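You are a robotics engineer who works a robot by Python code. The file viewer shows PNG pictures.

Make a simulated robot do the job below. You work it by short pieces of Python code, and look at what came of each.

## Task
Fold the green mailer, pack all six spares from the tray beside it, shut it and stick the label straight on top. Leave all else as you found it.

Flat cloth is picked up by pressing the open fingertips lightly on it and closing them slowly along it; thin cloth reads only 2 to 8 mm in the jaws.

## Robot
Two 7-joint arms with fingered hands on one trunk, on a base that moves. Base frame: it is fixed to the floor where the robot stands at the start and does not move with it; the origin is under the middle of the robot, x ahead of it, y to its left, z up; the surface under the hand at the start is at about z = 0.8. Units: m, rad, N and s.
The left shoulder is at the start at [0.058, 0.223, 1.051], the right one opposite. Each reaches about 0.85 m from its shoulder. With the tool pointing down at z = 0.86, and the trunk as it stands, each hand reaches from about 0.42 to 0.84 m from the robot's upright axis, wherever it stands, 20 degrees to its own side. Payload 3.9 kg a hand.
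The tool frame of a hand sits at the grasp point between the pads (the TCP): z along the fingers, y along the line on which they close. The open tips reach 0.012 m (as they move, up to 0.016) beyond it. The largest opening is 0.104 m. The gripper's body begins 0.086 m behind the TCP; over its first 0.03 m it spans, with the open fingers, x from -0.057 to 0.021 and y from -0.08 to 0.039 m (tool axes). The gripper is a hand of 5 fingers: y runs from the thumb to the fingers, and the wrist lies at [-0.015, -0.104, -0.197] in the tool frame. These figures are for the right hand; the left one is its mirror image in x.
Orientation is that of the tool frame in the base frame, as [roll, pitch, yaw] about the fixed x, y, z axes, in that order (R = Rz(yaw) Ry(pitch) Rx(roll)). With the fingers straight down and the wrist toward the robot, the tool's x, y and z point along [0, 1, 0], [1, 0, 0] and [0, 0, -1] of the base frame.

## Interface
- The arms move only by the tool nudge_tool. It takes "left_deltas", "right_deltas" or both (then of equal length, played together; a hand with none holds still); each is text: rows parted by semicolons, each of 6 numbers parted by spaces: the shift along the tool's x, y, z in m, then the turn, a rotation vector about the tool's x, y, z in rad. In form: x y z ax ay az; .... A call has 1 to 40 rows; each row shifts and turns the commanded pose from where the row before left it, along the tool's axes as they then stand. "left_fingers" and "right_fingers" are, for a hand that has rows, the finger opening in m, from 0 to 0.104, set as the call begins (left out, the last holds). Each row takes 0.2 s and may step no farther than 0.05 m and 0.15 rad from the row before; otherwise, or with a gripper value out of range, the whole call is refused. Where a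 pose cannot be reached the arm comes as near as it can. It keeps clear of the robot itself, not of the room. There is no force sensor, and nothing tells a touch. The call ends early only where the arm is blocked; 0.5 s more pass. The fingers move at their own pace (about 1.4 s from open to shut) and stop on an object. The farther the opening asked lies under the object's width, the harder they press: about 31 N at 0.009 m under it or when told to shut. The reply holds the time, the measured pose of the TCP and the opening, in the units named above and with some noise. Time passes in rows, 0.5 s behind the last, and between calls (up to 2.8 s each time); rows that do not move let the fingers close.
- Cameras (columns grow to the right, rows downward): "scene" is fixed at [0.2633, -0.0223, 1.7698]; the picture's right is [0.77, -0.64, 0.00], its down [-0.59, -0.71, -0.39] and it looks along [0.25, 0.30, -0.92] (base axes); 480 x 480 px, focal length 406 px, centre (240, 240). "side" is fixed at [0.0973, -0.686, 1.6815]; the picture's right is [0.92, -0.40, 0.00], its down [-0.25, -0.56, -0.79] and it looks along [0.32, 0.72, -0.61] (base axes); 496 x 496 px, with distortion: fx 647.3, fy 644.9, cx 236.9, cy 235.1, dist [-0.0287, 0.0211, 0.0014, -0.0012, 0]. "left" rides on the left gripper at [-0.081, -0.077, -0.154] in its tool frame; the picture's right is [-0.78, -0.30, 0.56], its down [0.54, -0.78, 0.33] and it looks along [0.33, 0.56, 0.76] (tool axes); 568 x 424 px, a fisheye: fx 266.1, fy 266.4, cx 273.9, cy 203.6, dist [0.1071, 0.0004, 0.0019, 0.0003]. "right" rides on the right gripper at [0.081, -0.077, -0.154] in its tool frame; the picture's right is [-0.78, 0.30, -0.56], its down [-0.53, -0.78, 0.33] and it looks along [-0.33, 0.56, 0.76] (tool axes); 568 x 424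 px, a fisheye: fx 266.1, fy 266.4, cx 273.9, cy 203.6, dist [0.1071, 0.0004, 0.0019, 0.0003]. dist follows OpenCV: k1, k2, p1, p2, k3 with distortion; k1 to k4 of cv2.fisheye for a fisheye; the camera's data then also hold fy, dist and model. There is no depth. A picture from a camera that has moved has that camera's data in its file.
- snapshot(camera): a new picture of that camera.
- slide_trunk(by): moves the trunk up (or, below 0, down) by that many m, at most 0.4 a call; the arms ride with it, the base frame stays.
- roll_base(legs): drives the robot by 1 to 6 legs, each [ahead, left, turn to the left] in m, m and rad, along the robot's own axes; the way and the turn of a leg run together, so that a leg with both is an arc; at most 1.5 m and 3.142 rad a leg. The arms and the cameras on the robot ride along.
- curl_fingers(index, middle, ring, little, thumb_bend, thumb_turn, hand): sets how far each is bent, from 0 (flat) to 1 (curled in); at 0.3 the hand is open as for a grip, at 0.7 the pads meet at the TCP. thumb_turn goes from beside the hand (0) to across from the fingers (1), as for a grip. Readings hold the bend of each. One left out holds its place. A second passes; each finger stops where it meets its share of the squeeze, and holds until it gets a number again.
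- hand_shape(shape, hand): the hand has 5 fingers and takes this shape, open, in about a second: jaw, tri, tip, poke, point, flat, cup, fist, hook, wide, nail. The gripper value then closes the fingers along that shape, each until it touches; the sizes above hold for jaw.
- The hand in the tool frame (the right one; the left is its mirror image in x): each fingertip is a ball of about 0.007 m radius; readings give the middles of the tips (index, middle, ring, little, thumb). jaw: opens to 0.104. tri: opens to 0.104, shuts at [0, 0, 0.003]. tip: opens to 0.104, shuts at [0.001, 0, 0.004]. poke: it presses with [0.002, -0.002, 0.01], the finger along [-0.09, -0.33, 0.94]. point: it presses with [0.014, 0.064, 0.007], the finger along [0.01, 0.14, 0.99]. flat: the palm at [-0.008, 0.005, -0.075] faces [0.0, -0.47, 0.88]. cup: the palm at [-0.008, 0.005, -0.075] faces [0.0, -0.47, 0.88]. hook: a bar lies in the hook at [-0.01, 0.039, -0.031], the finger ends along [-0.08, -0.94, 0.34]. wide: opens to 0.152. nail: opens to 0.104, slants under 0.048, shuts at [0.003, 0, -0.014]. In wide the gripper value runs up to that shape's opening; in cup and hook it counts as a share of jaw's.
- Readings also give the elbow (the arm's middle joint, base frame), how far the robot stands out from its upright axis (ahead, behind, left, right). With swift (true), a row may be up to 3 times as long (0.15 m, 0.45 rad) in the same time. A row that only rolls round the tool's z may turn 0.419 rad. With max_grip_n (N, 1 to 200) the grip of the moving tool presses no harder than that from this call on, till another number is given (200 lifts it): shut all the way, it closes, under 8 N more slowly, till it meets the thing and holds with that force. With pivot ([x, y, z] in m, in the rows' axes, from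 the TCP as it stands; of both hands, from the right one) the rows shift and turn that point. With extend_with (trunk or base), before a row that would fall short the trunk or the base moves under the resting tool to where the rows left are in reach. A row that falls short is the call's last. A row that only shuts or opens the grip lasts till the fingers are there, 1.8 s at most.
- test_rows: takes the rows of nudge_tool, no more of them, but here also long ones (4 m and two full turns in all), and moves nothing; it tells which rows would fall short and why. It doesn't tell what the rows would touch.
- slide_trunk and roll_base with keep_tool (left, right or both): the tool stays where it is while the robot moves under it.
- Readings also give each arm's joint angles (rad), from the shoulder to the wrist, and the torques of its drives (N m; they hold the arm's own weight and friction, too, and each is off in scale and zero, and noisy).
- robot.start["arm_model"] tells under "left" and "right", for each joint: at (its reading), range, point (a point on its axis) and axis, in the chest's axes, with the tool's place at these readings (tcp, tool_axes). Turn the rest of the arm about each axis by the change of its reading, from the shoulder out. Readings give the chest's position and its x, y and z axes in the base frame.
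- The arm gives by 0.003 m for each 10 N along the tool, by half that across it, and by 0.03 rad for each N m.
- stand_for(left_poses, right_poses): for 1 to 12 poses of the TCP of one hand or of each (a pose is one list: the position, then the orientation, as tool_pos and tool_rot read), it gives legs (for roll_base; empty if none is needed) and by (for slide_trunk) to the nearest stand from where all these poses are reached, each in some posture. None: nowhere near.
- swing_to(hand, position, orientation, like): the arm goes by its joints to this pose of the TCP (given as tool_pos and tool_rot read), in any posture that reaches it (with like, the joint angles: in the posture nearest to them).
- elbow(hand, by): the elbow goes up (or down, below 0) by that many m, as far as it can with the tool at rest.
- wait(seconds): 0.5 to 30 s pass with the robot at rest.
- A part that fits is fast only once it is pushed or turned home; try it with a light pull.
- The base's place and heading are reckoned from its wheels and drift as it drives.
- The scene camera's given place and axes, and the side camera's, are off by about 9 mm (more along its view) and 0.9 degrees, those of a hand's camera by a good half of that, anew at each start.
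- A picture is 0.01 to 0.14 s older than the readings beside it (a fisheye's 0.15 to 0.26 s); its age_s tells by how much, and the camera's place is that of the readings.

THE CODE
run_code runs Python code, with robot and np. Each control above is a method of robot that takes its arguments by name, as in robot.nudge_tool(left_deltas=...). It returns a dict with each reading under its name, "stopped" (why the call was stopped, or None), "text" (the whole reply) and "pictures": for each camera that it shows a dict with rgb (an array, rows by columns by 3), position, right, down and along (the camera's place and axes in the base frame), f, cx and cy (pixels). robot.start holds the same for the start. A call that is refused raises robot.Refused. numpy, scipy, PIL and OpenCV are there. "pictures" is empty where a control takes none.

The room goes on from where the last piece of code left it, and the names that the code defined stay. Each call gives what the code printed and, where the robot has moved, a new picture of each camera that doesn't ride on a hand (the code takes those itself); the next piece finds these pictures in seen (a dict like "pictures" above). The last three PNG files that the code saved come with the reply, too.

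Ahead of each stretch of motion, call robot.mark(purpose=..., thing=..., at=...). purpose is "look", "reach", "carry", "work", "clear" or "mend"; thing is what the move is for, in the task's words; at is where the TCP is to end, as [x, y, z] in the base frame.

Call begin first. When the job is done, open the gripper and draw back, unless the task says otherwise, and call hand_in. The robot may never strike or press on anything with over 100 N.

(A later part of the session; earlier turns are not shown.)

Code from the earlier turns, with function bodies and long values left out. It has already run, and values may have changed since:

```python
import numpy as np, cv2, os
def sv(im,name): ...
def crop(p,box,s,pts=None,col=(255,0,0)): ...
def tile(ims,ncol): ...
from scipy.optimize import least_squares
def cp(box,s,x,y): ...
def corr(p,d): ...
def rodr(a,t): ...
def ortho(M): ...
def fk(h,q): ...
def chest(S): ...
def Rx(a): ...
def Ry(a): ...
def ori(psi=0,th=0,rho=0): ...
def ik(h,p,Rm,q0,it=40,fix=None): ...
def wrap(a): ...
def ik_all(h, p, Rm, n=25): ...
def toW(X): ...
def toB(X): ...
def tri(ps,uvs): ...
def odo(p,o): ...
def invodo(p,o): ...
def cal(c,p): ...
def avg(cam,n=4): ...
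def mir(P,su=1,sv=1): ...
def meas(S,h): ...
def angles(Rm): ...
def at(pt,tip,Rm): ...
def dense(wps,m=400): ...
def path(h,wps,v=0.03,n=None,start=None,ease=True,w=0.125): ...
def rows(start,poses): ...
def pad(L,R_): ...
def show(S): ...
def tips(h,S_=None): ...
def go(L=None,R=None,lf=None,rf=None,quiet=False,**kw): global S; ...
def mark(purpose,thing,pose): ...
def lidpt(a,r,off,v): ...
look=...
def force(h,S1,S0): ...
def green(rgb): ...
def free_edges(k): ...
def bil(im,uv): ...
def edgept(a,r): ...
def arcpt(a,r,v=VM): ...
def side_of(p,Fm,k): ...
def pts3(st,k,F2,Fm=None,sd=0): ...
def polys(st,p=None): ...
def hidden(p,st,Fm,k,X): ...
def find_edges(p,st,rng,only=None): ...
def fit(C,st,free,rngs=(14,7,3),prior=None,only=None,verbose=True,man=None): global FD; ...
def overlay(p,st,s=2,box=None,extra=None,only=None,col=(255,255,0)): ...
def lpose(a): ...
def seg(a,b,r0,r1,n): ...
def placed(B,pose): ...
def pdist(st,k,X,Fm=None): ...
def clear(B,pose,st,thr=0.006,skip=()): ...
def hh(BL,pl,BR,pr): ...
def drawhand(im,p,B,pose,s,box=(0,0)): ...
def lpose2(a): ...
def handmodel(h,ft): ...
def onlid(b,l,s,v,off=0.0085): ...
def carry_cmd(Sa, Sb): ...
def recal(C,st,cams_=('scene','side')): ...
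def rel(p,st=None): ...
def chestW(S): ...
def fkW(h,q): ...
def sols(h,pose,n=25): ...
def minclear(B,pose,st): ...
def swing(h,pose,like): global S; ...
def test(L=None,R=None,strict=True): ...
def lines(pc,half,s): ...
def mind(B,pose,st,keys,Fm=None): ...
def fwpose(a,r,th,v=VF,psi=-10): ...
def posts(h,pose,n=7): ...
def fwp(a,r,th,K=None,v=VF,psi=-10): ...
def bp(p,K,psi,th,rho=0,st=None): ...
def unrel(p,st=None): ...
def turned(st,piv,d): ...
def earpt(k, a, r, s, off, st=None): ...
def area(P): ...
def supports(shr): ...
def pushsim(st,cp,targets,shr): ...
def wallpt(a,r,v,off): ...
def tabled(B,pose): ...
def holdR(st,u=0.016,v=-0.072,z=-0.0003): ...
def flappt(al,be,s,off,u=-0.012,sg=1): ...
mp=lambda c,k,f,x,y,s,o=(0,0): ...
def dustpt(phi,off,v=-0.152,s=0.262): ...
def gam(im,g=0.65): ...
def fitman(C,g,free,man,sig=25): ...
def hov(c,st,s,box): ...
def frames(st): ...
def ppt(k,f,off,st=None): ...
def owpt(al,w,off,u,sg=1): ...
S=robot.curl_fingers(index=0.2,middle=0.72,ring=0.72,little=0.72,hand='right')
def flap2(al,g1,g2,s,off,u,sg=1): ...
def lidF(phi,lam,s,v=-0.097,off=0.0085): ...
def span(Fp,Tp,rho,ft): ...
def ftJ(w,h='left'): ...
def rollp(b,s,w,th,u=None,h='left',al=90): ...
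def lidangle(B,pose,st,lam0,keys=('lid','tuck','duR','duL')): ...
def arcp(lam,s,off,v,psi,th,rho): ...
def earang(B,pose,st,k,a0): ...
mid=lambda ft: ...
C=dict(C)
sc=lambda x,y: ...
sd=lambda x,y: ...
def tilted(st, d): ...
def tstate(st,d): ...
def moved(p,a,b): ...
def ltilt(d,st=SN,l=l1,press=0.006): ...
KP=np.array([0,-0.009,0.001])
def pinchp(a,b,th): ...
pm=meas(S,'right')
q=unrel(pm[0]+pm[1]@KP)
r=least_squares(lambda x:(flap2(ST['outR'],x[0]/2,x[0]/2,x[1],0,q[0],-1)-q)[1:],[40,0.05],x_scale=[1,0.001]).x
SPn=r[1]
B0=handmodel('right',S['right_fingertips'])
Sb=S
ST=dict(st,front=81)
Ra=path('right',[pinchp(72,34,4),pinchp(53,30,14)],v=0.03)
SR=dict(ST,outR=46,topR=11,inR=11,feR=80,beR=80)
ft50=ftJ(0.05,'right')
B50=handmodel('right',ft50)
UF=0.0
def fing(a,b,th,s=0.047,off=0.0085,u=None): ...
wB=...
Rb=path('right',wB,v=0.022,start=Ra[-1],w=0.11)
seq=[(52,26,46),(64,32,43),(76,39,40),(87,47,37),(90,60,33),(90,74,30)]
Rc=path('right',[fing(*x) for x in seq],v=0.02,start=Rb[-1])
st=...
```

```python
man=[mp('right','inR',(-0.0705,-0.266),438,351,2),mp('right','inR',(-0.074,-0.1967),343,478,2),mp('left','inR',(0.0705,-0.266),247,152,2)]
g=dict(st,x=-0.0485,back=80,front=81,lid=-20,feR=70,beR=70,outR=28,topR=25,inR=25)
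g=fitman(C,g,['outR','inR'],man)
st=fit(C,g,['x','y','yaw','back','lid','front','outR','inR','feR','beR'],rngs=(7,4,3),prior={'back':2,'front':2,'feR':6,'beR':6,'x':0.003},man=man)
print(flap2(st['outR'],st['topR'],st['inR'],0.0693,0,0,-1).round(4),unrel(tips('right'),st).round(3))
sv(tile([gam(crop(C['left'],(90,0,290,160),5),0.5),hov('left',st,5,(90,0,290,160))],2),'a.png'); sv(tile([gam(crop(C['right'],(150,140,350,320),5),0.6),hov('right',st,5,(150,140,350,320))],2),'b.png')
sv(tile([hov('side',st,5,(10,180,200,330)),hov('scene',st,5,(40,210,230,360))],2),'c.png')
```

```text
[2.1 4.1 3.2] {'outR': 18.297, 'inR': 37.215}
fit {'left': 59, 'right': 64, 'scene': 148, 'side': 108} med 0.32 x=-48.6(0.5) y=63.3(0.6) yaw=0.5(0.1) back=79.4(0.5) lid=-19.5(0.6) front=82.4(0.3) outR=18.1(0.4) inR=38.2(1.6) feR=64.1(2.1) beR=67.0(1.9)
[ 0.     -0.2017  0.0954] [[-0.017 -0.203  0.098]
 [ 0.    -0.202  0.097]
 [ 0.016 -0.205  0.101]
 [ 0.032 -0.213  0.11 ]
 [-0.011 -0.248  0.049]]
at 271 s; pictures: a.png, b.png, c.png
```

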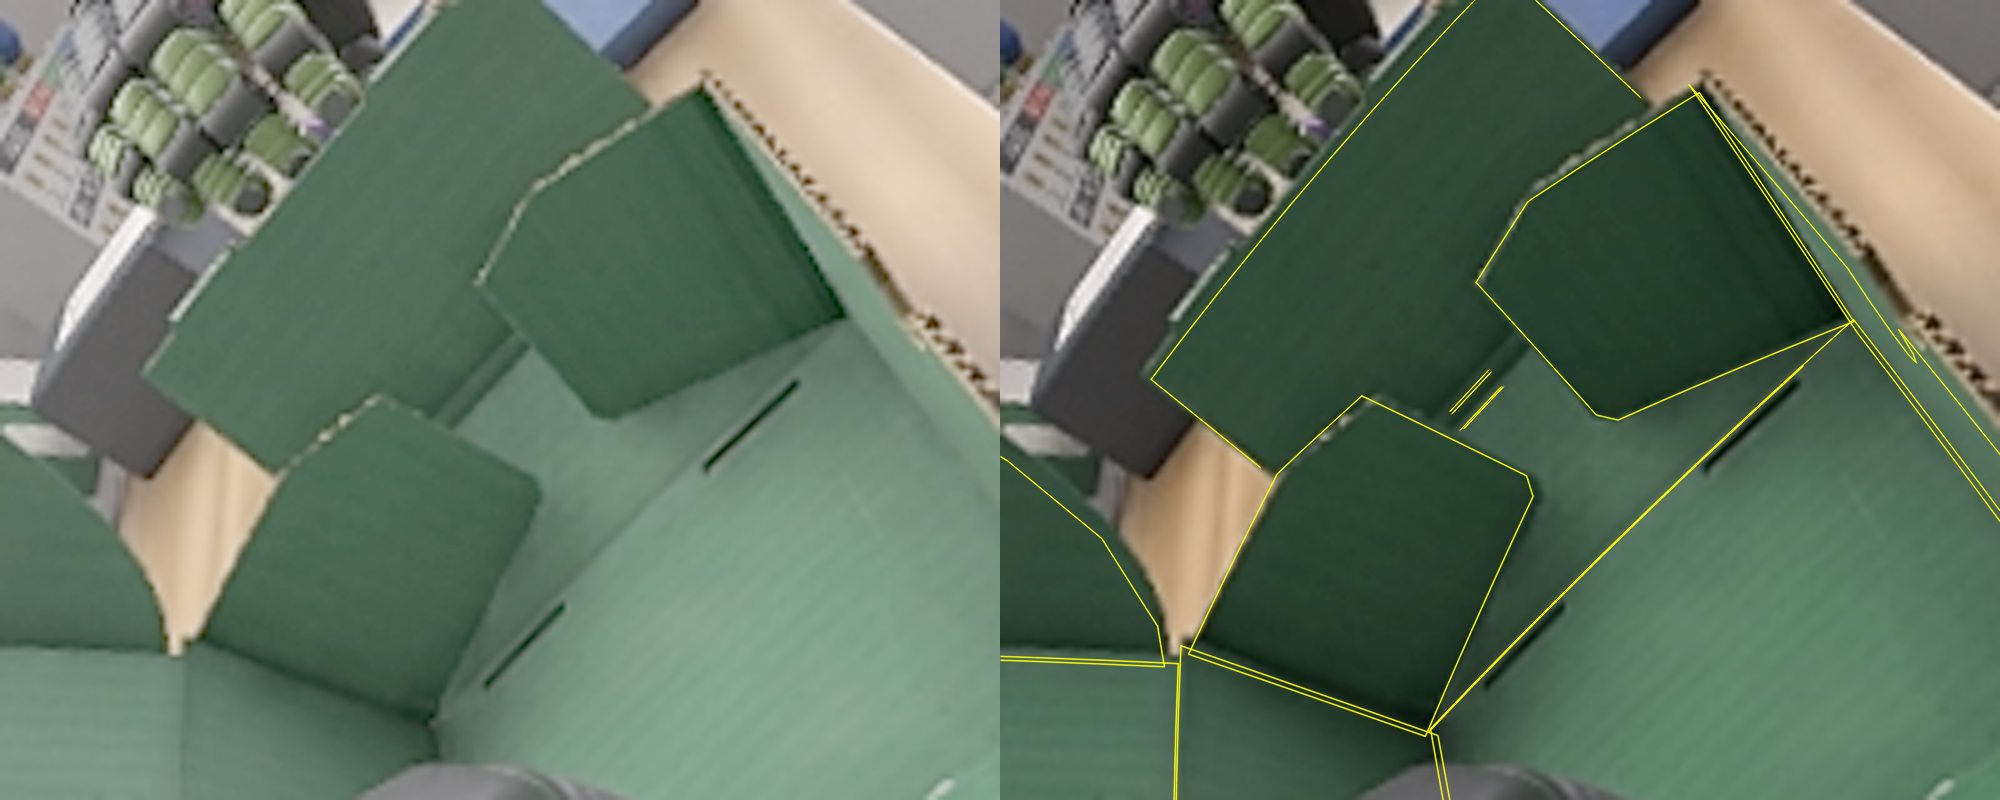

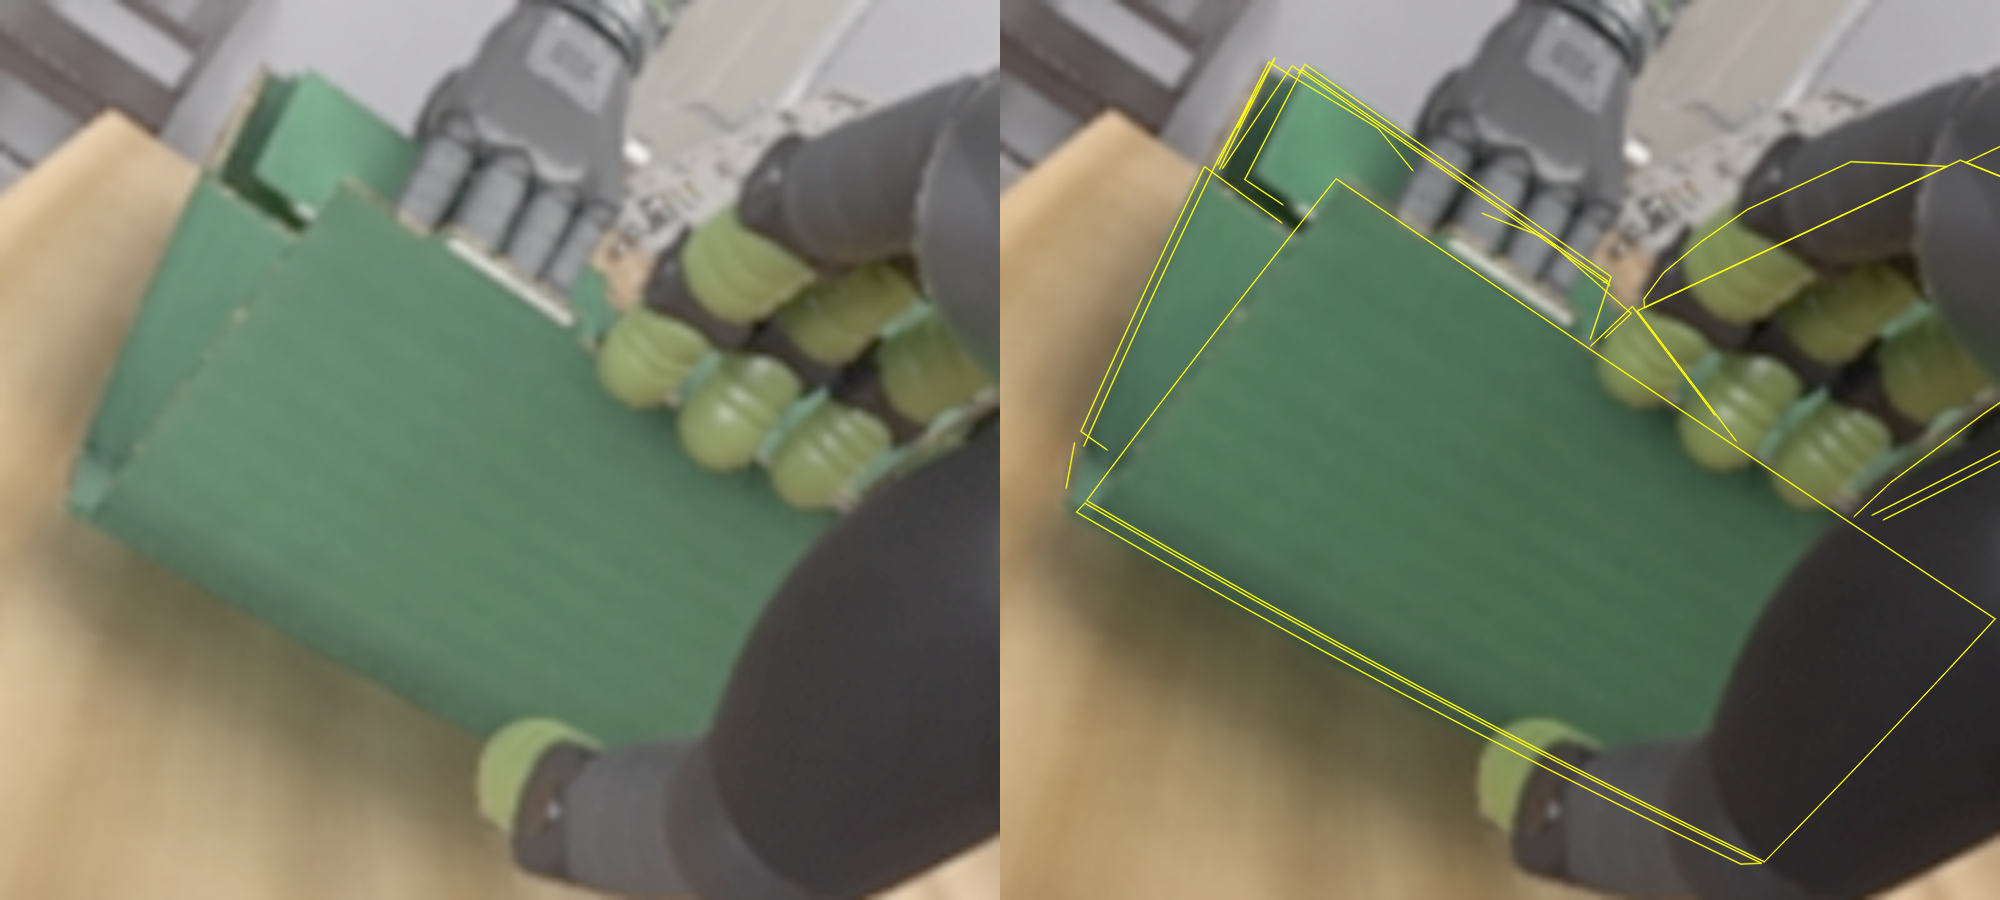

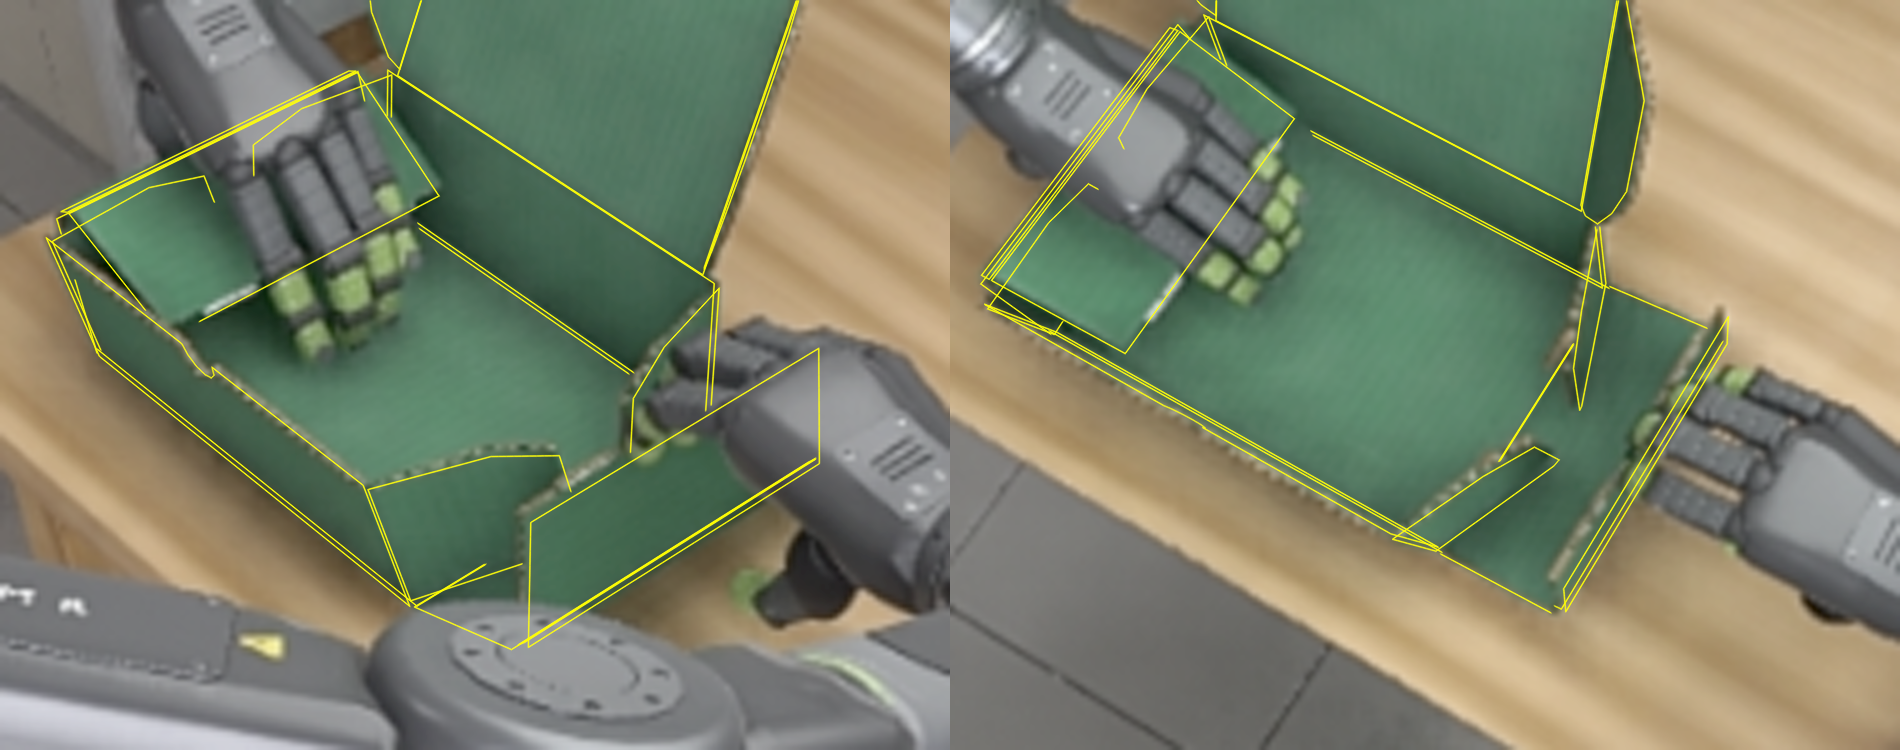

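```python
ST=dict(st,front=80.5,feR=67)
Ra=path('right',[bp((0.0,-0.222,0.104),ft50[1],88,45),bp((0.0,-0.243,0.102),ft50[1],86,43)],v=0.012)
Rl=path('right',[bp((0.0,-0.24,0.078),ft50[1],86,43),bp((0.0,-0.21,0.072),ft50[1],86,43)],start=Ra[-1])
test(R=Ra+Rl); mark('mend','green mailer',Ra[-1]); go(R=Ra)
look(n=4); st=fit(C,dict(ST,outR=28,topR=17,inR=17),['x','y','yaw','back','lid','outR','inR','feR','beR'],rngs=(20,12,6,3),prior={'back':2,'feR':6,'beR':6,'x':0.003})
print(flap2(st['outR'],st['topR'],st['inR'],0.0693,0,0,-1).round(4),unrel(tips('right'),st).round(3))
sv(tile([gam(crop(C['left'],(90,0,290,160),5),0.5),hov('left',st,5,(90,0,290,160))],2),'a.png'); sv(tile([gam(crop(C['right'],(150,120,350,320),5),0.6),hov('right',st,5,(150,120,350,320))],2),'b.png')
sv(tile([hov('side',st,5,(10,180,200,330)),hov('scene',st,5,(40,210,230,360))],2),'c.png')
```

```text
t 272.6 stopped None chest [-0.57   0.015  0.389] [-0.305, 0.086]
left [-0.0552  0.1617  0.0166] [-92.   -1.8   0.3] err mm [-0.  -1.3  8.9] mrad [-22.  -4.  -2.] w 0.1041 jaw [0.28, 0.3, 0.3, 0.29, 0.3, 0.97] 
   q [0.965, 0.59, -1.035, 1.311, 1.581, -1.264, -1.124] tau [9.67, 2.47, 2.36, 1.36, -0.69, -0.06, -0.04] elb [-0.3   0.41  0.23]
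right [-0.0617 -0.2042  0.0844] [86.6 43.  -0. ] err mm [-2.6  0.8  1.3] mrad [ 0. -0.  2.] w 0.0502 wide [0.51, 0.51, 0.51, 0.51, 0.5, 1.0] 
   q [1.243, 0.89, -1.754, 1.07, -0.007, 1.258, 1.086] tau [16.79, 3.18, 5.33, -0.04, 0.9, 0.77, 0.01] elb [-0.32 -0.44  0.31]
fit {'left': 60, 'right': 82, 'scene': 182, 'side': 106} med 0.37 x=-47.6(0.4) y=61.9(0.6) yaw=0.2(0.1) back=80.4(0.4) lid=-20.3(0.5) outR=25.7(1.2) inR=9.4(2.4) feR=63.9(1.6) beR=67.3(1.8)
[ 0.     -0.2304  0.0902] [[-0.02  -0.239  0.103]
 [-0.002 -0.24   0.103]
 [ 0.013 -0.244  0.107]
 [ 0.029 -0.252  0.117]
 [-0.017 -0.288  0.059]]
at 273 s; pictures: scene, side, a.png, b.png, c.png
```

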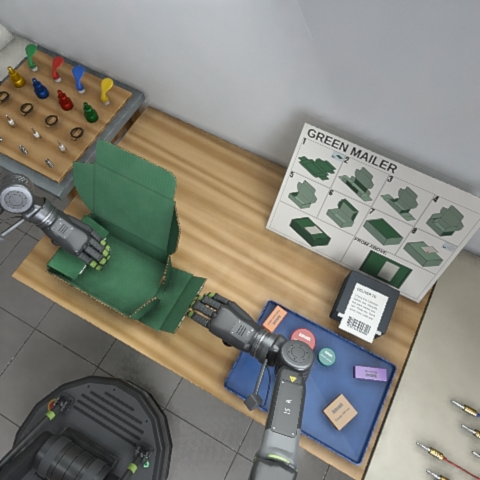

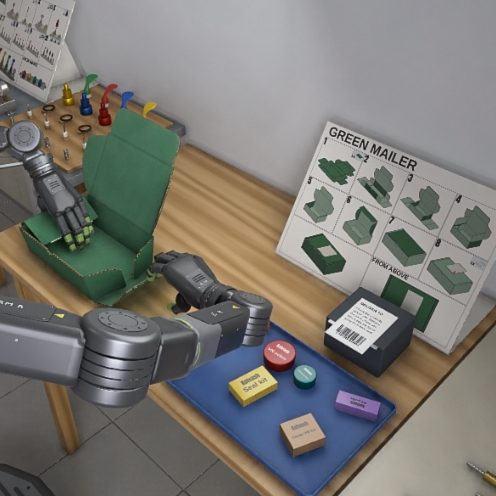

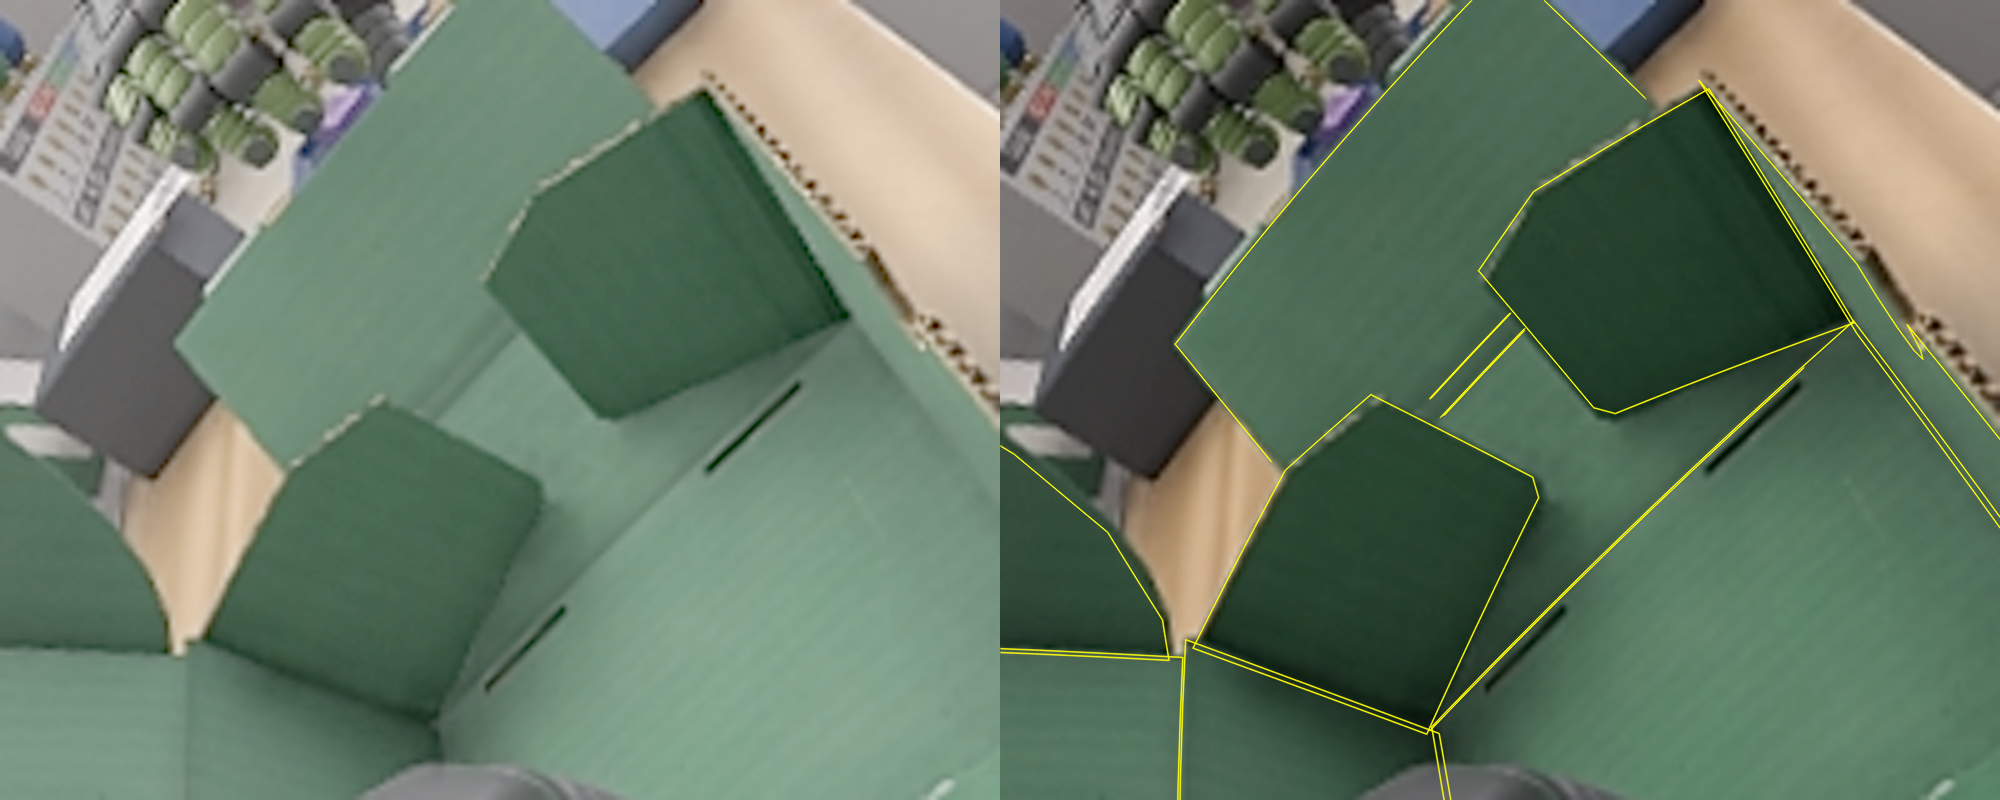

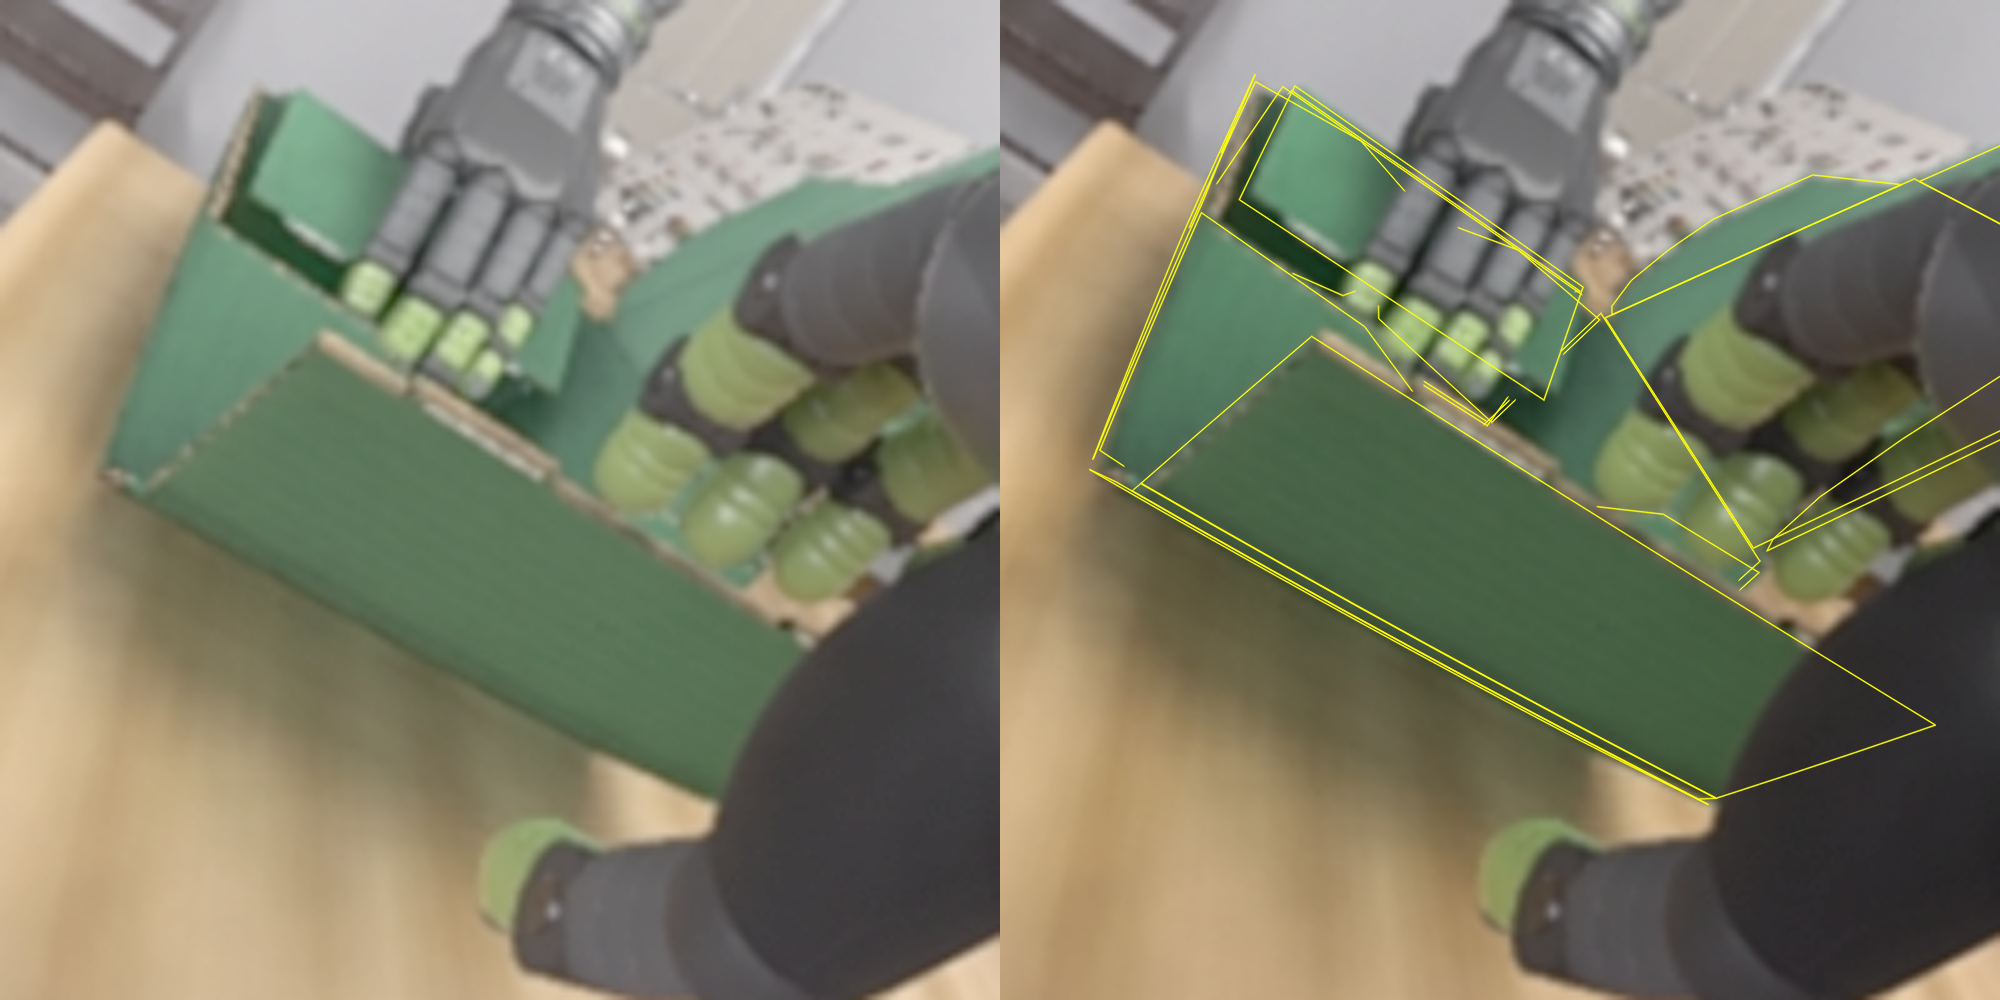

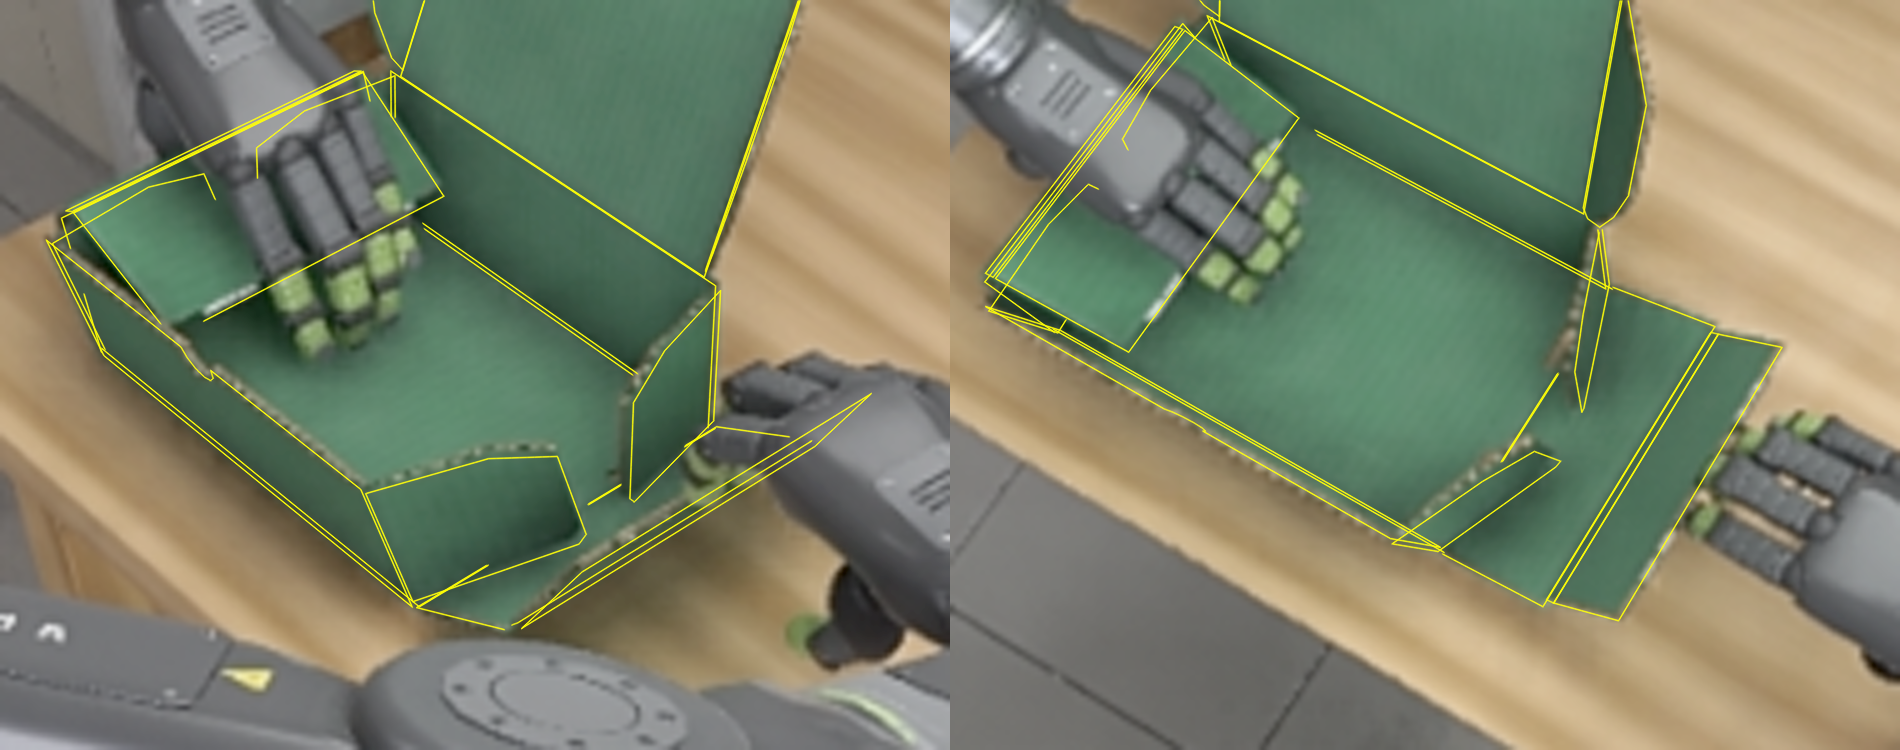

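```python
ST=dict(st,feR=66)
def ftip(v,z,th,ps=88,u=0.0): return bp((u,v,z),ft50[1],ps,th)
wA=[ftip(-0.256,0.09,43,86),ftip(-0.256,0.068,43,86),ftip(-0.235,0.064,43,87),ftip(-0.21,0.071,43),ftip(-0.186,0.086,42,90)]
Ra=path('right',wA,v=0.016)
print([clear(B50,p,ST,0.004) for p in Ra[:6]],min((placed(B50,p)['wrist'][:,2]-placed(B50,p)['wrist'][:,3]).min() for p in Ra))
test(R=Ra); mark('work','green mailer',Ra[-1]); Sb=S; go(R=Ra); print(force('right',S,Sb))
look(n=4); st=fit(C,dict(ST,outR=42,topR=24,inR=24,feR=76,beR=76),['x','y','yaw','back','lid','outR','inR','feR','beR'],rngs=(24,14,7,3),prior={'back':2,'feR':8,'beR':8,'x':0.003})
print(flap2(st['outR'],st['topR'],st['inR'],0.0693,0,0,-1).round(4),unrel(tips('right'),st).round(3))
sv(tile([gam(crop(C['left'],(90,0,290,160),5),0.5),hov('left',st,5,(90,0,290,160))],2),'a.png'); sv(tile([gam(crop(C['right'],(150,120,350,320),5),0.6),hov('right',st,5,(150,120,350,320))],2),'b.png')
```

```text
[[], [], [], [], ['index/inR 0', 'middle/inR -1', 'ring/inR 2'], ['index_tip/inR 2', 'index/inR -8', 'middle_tip/inR 2', 'middle/inR -8', 'ring_tip/inR 2', 'ring/inR -8', 'little/inR 3']] 0.06343470490114658
t 275.0 stopped None chest [-0.57   0.015  0.389] [-0.305, 0.086]
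left [-0.0551  0.1618  0.016 ] [-91.9  -1.9   0.3] err mm [ 0.2 -1.2  8.3] mrad [-20.  -4.   0.] w 0.1031 jaw [0.28, 0.3, 0.3, 0.29, 0.3, 0.97] 
   q [0.965, 0.59, -1.037, 1.311, 1.58, -1.262, -1.124] tau [9.97, 2.66, 2.73, 1.62, -0.57, -0.07, -0.04] elb [-0.3   0.41  0.23]
right [-0.0619 -0.1507  0.0687] [89.9 41.8  0.1] err mm [-4.1 -0.1  1.1] mrad [-3.  1. -5.] w 0.0502 wide [0.5, 0.5, 0.51, 0.51, 0.5, 1.0] 
   q [1.229, 0.792, -1.745, 1.08, -0.049, 1.19, 1.098] tau [17.0, 2.11, 4.99, 0.25, 1.01, 0.71, -0.02] elb [-0.3  -0.42  0.29]
[ 0.3  1.6 -0.4]
fit {'left': 63, 'right': 65, 'scene': 139, 'side': 118} med 0.32 x=-47.8(0.4) y=62.0(0.6) yaw=0.3(0.1) back=80.8(0.4) lid=-21.1(0.6) outR=47.6(0.7) inR=9.6(2.1) feR=65.7(2.4) beR=62.5(2.4)
[ 0.     -0.1795  0.1276] [[-0.021 -0.186  0.087]
 [-0.004 -0.186  0.087]
 [ 0.012 -0.188  0.091]
 [ 0.028 -0.196  0.101]
 [-0.016 -0.235  0.044]]
at 275 s; pictures: scene, side, a.png, b.png
```

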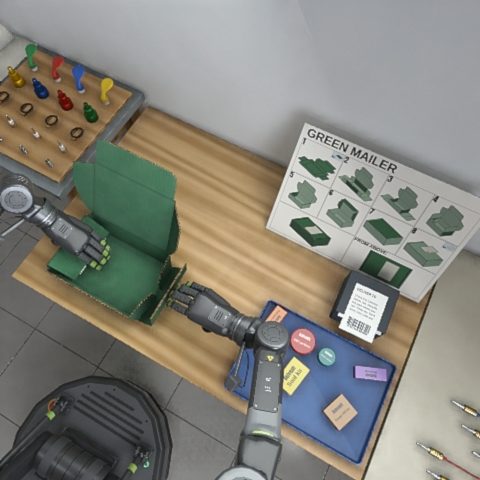

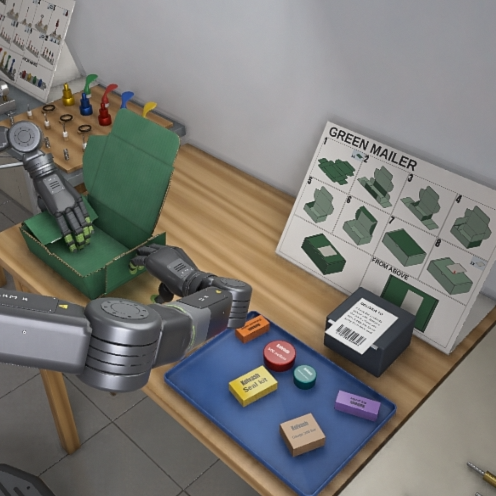

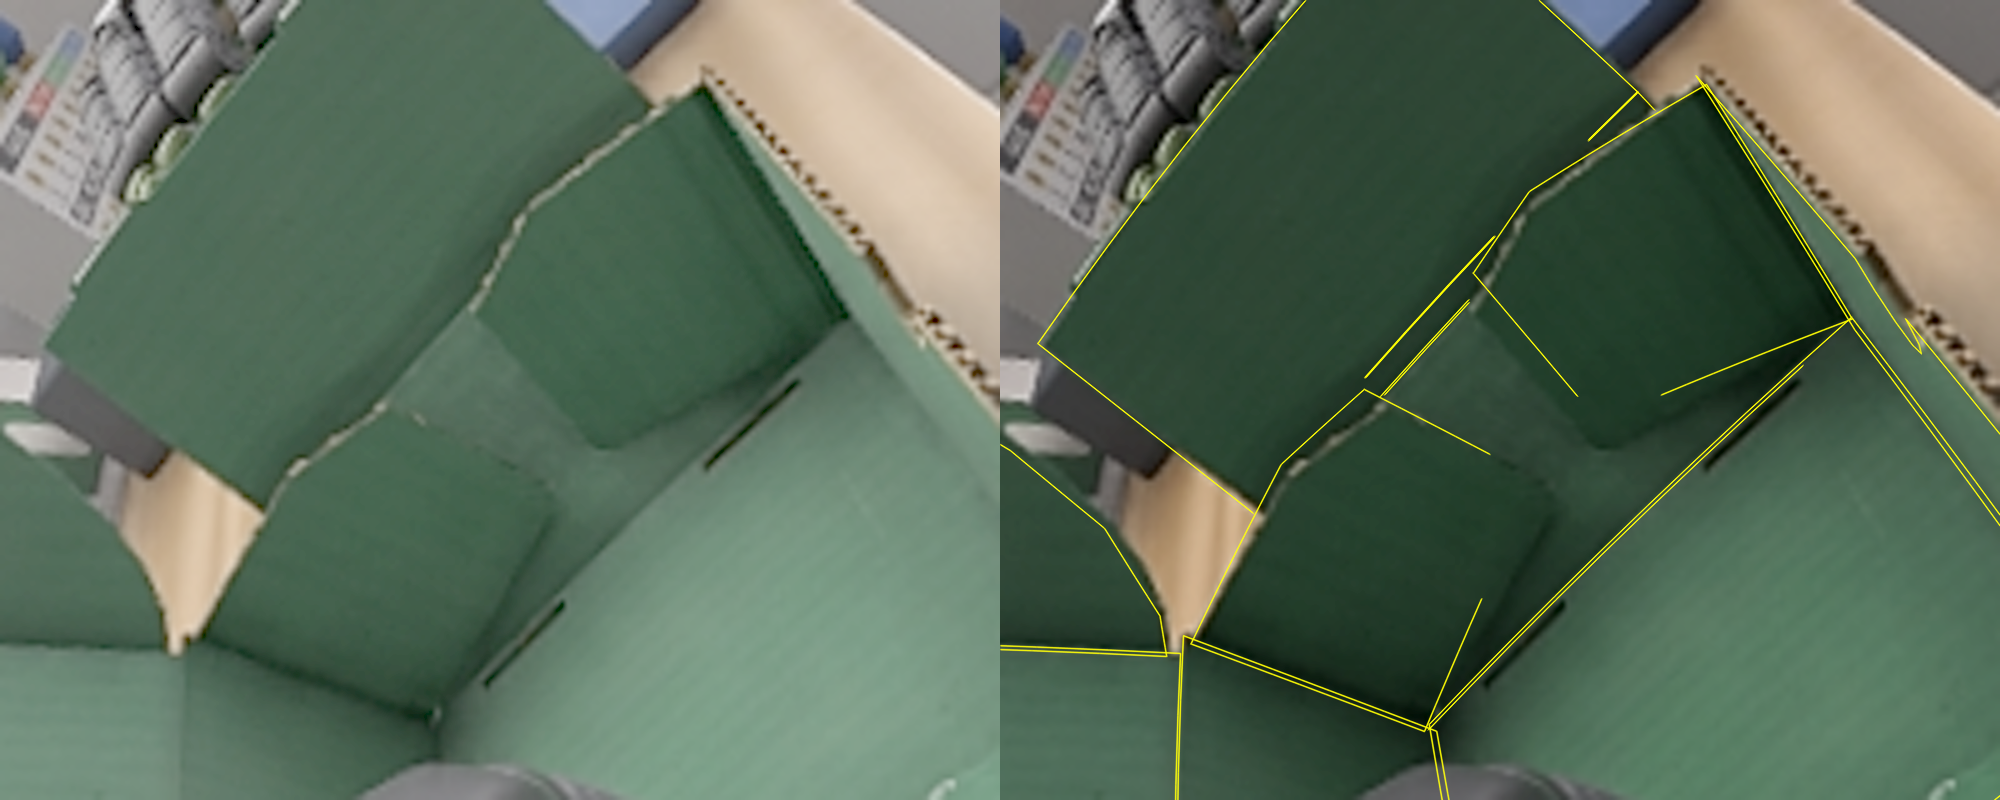

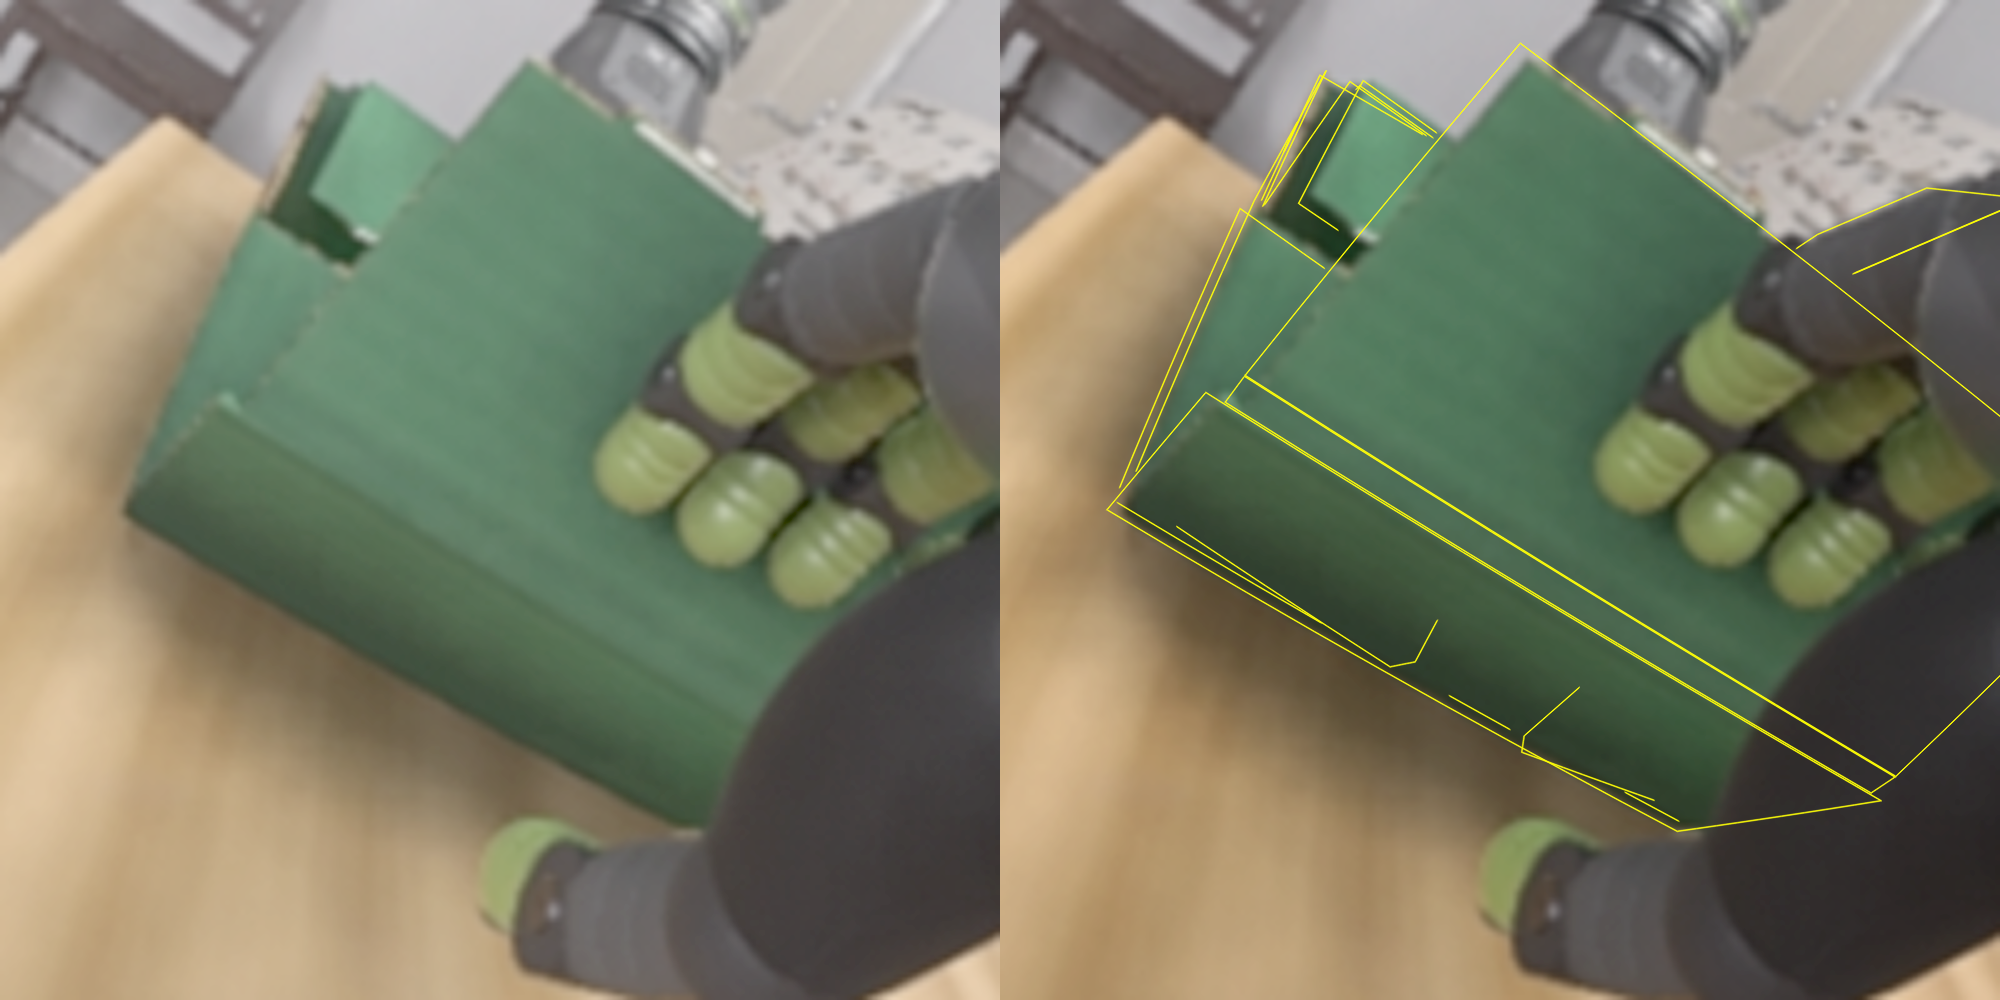

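```python
import inspect, linecache
ST=dict(st); ST['feR']=85; ST['beR']=85
look()
from PIL import Image
Image.fromarray(np.clip(C['scene']['rgb'],0,255).astype(np.uint8)).resize((960,960),Image.LANCZOS).save('a.png')
Image.fromarray(np.clip(C['side']['rgb'],0,255).astype(np.uint8)).resize((992,992),Image.LANCZOS).save('b.png')
Image.fromarray(np.hstack([np.clip(C['left']['rgb'],0,255).astype(np.uint8),np.clip(C['right']['rgb'],0,255).astype(np.uint8)])).resize((1704,636),Image.LANCZOS).save('c.png')
```

```text
at 275 s; pictures: a.png, b.png, c.png
```

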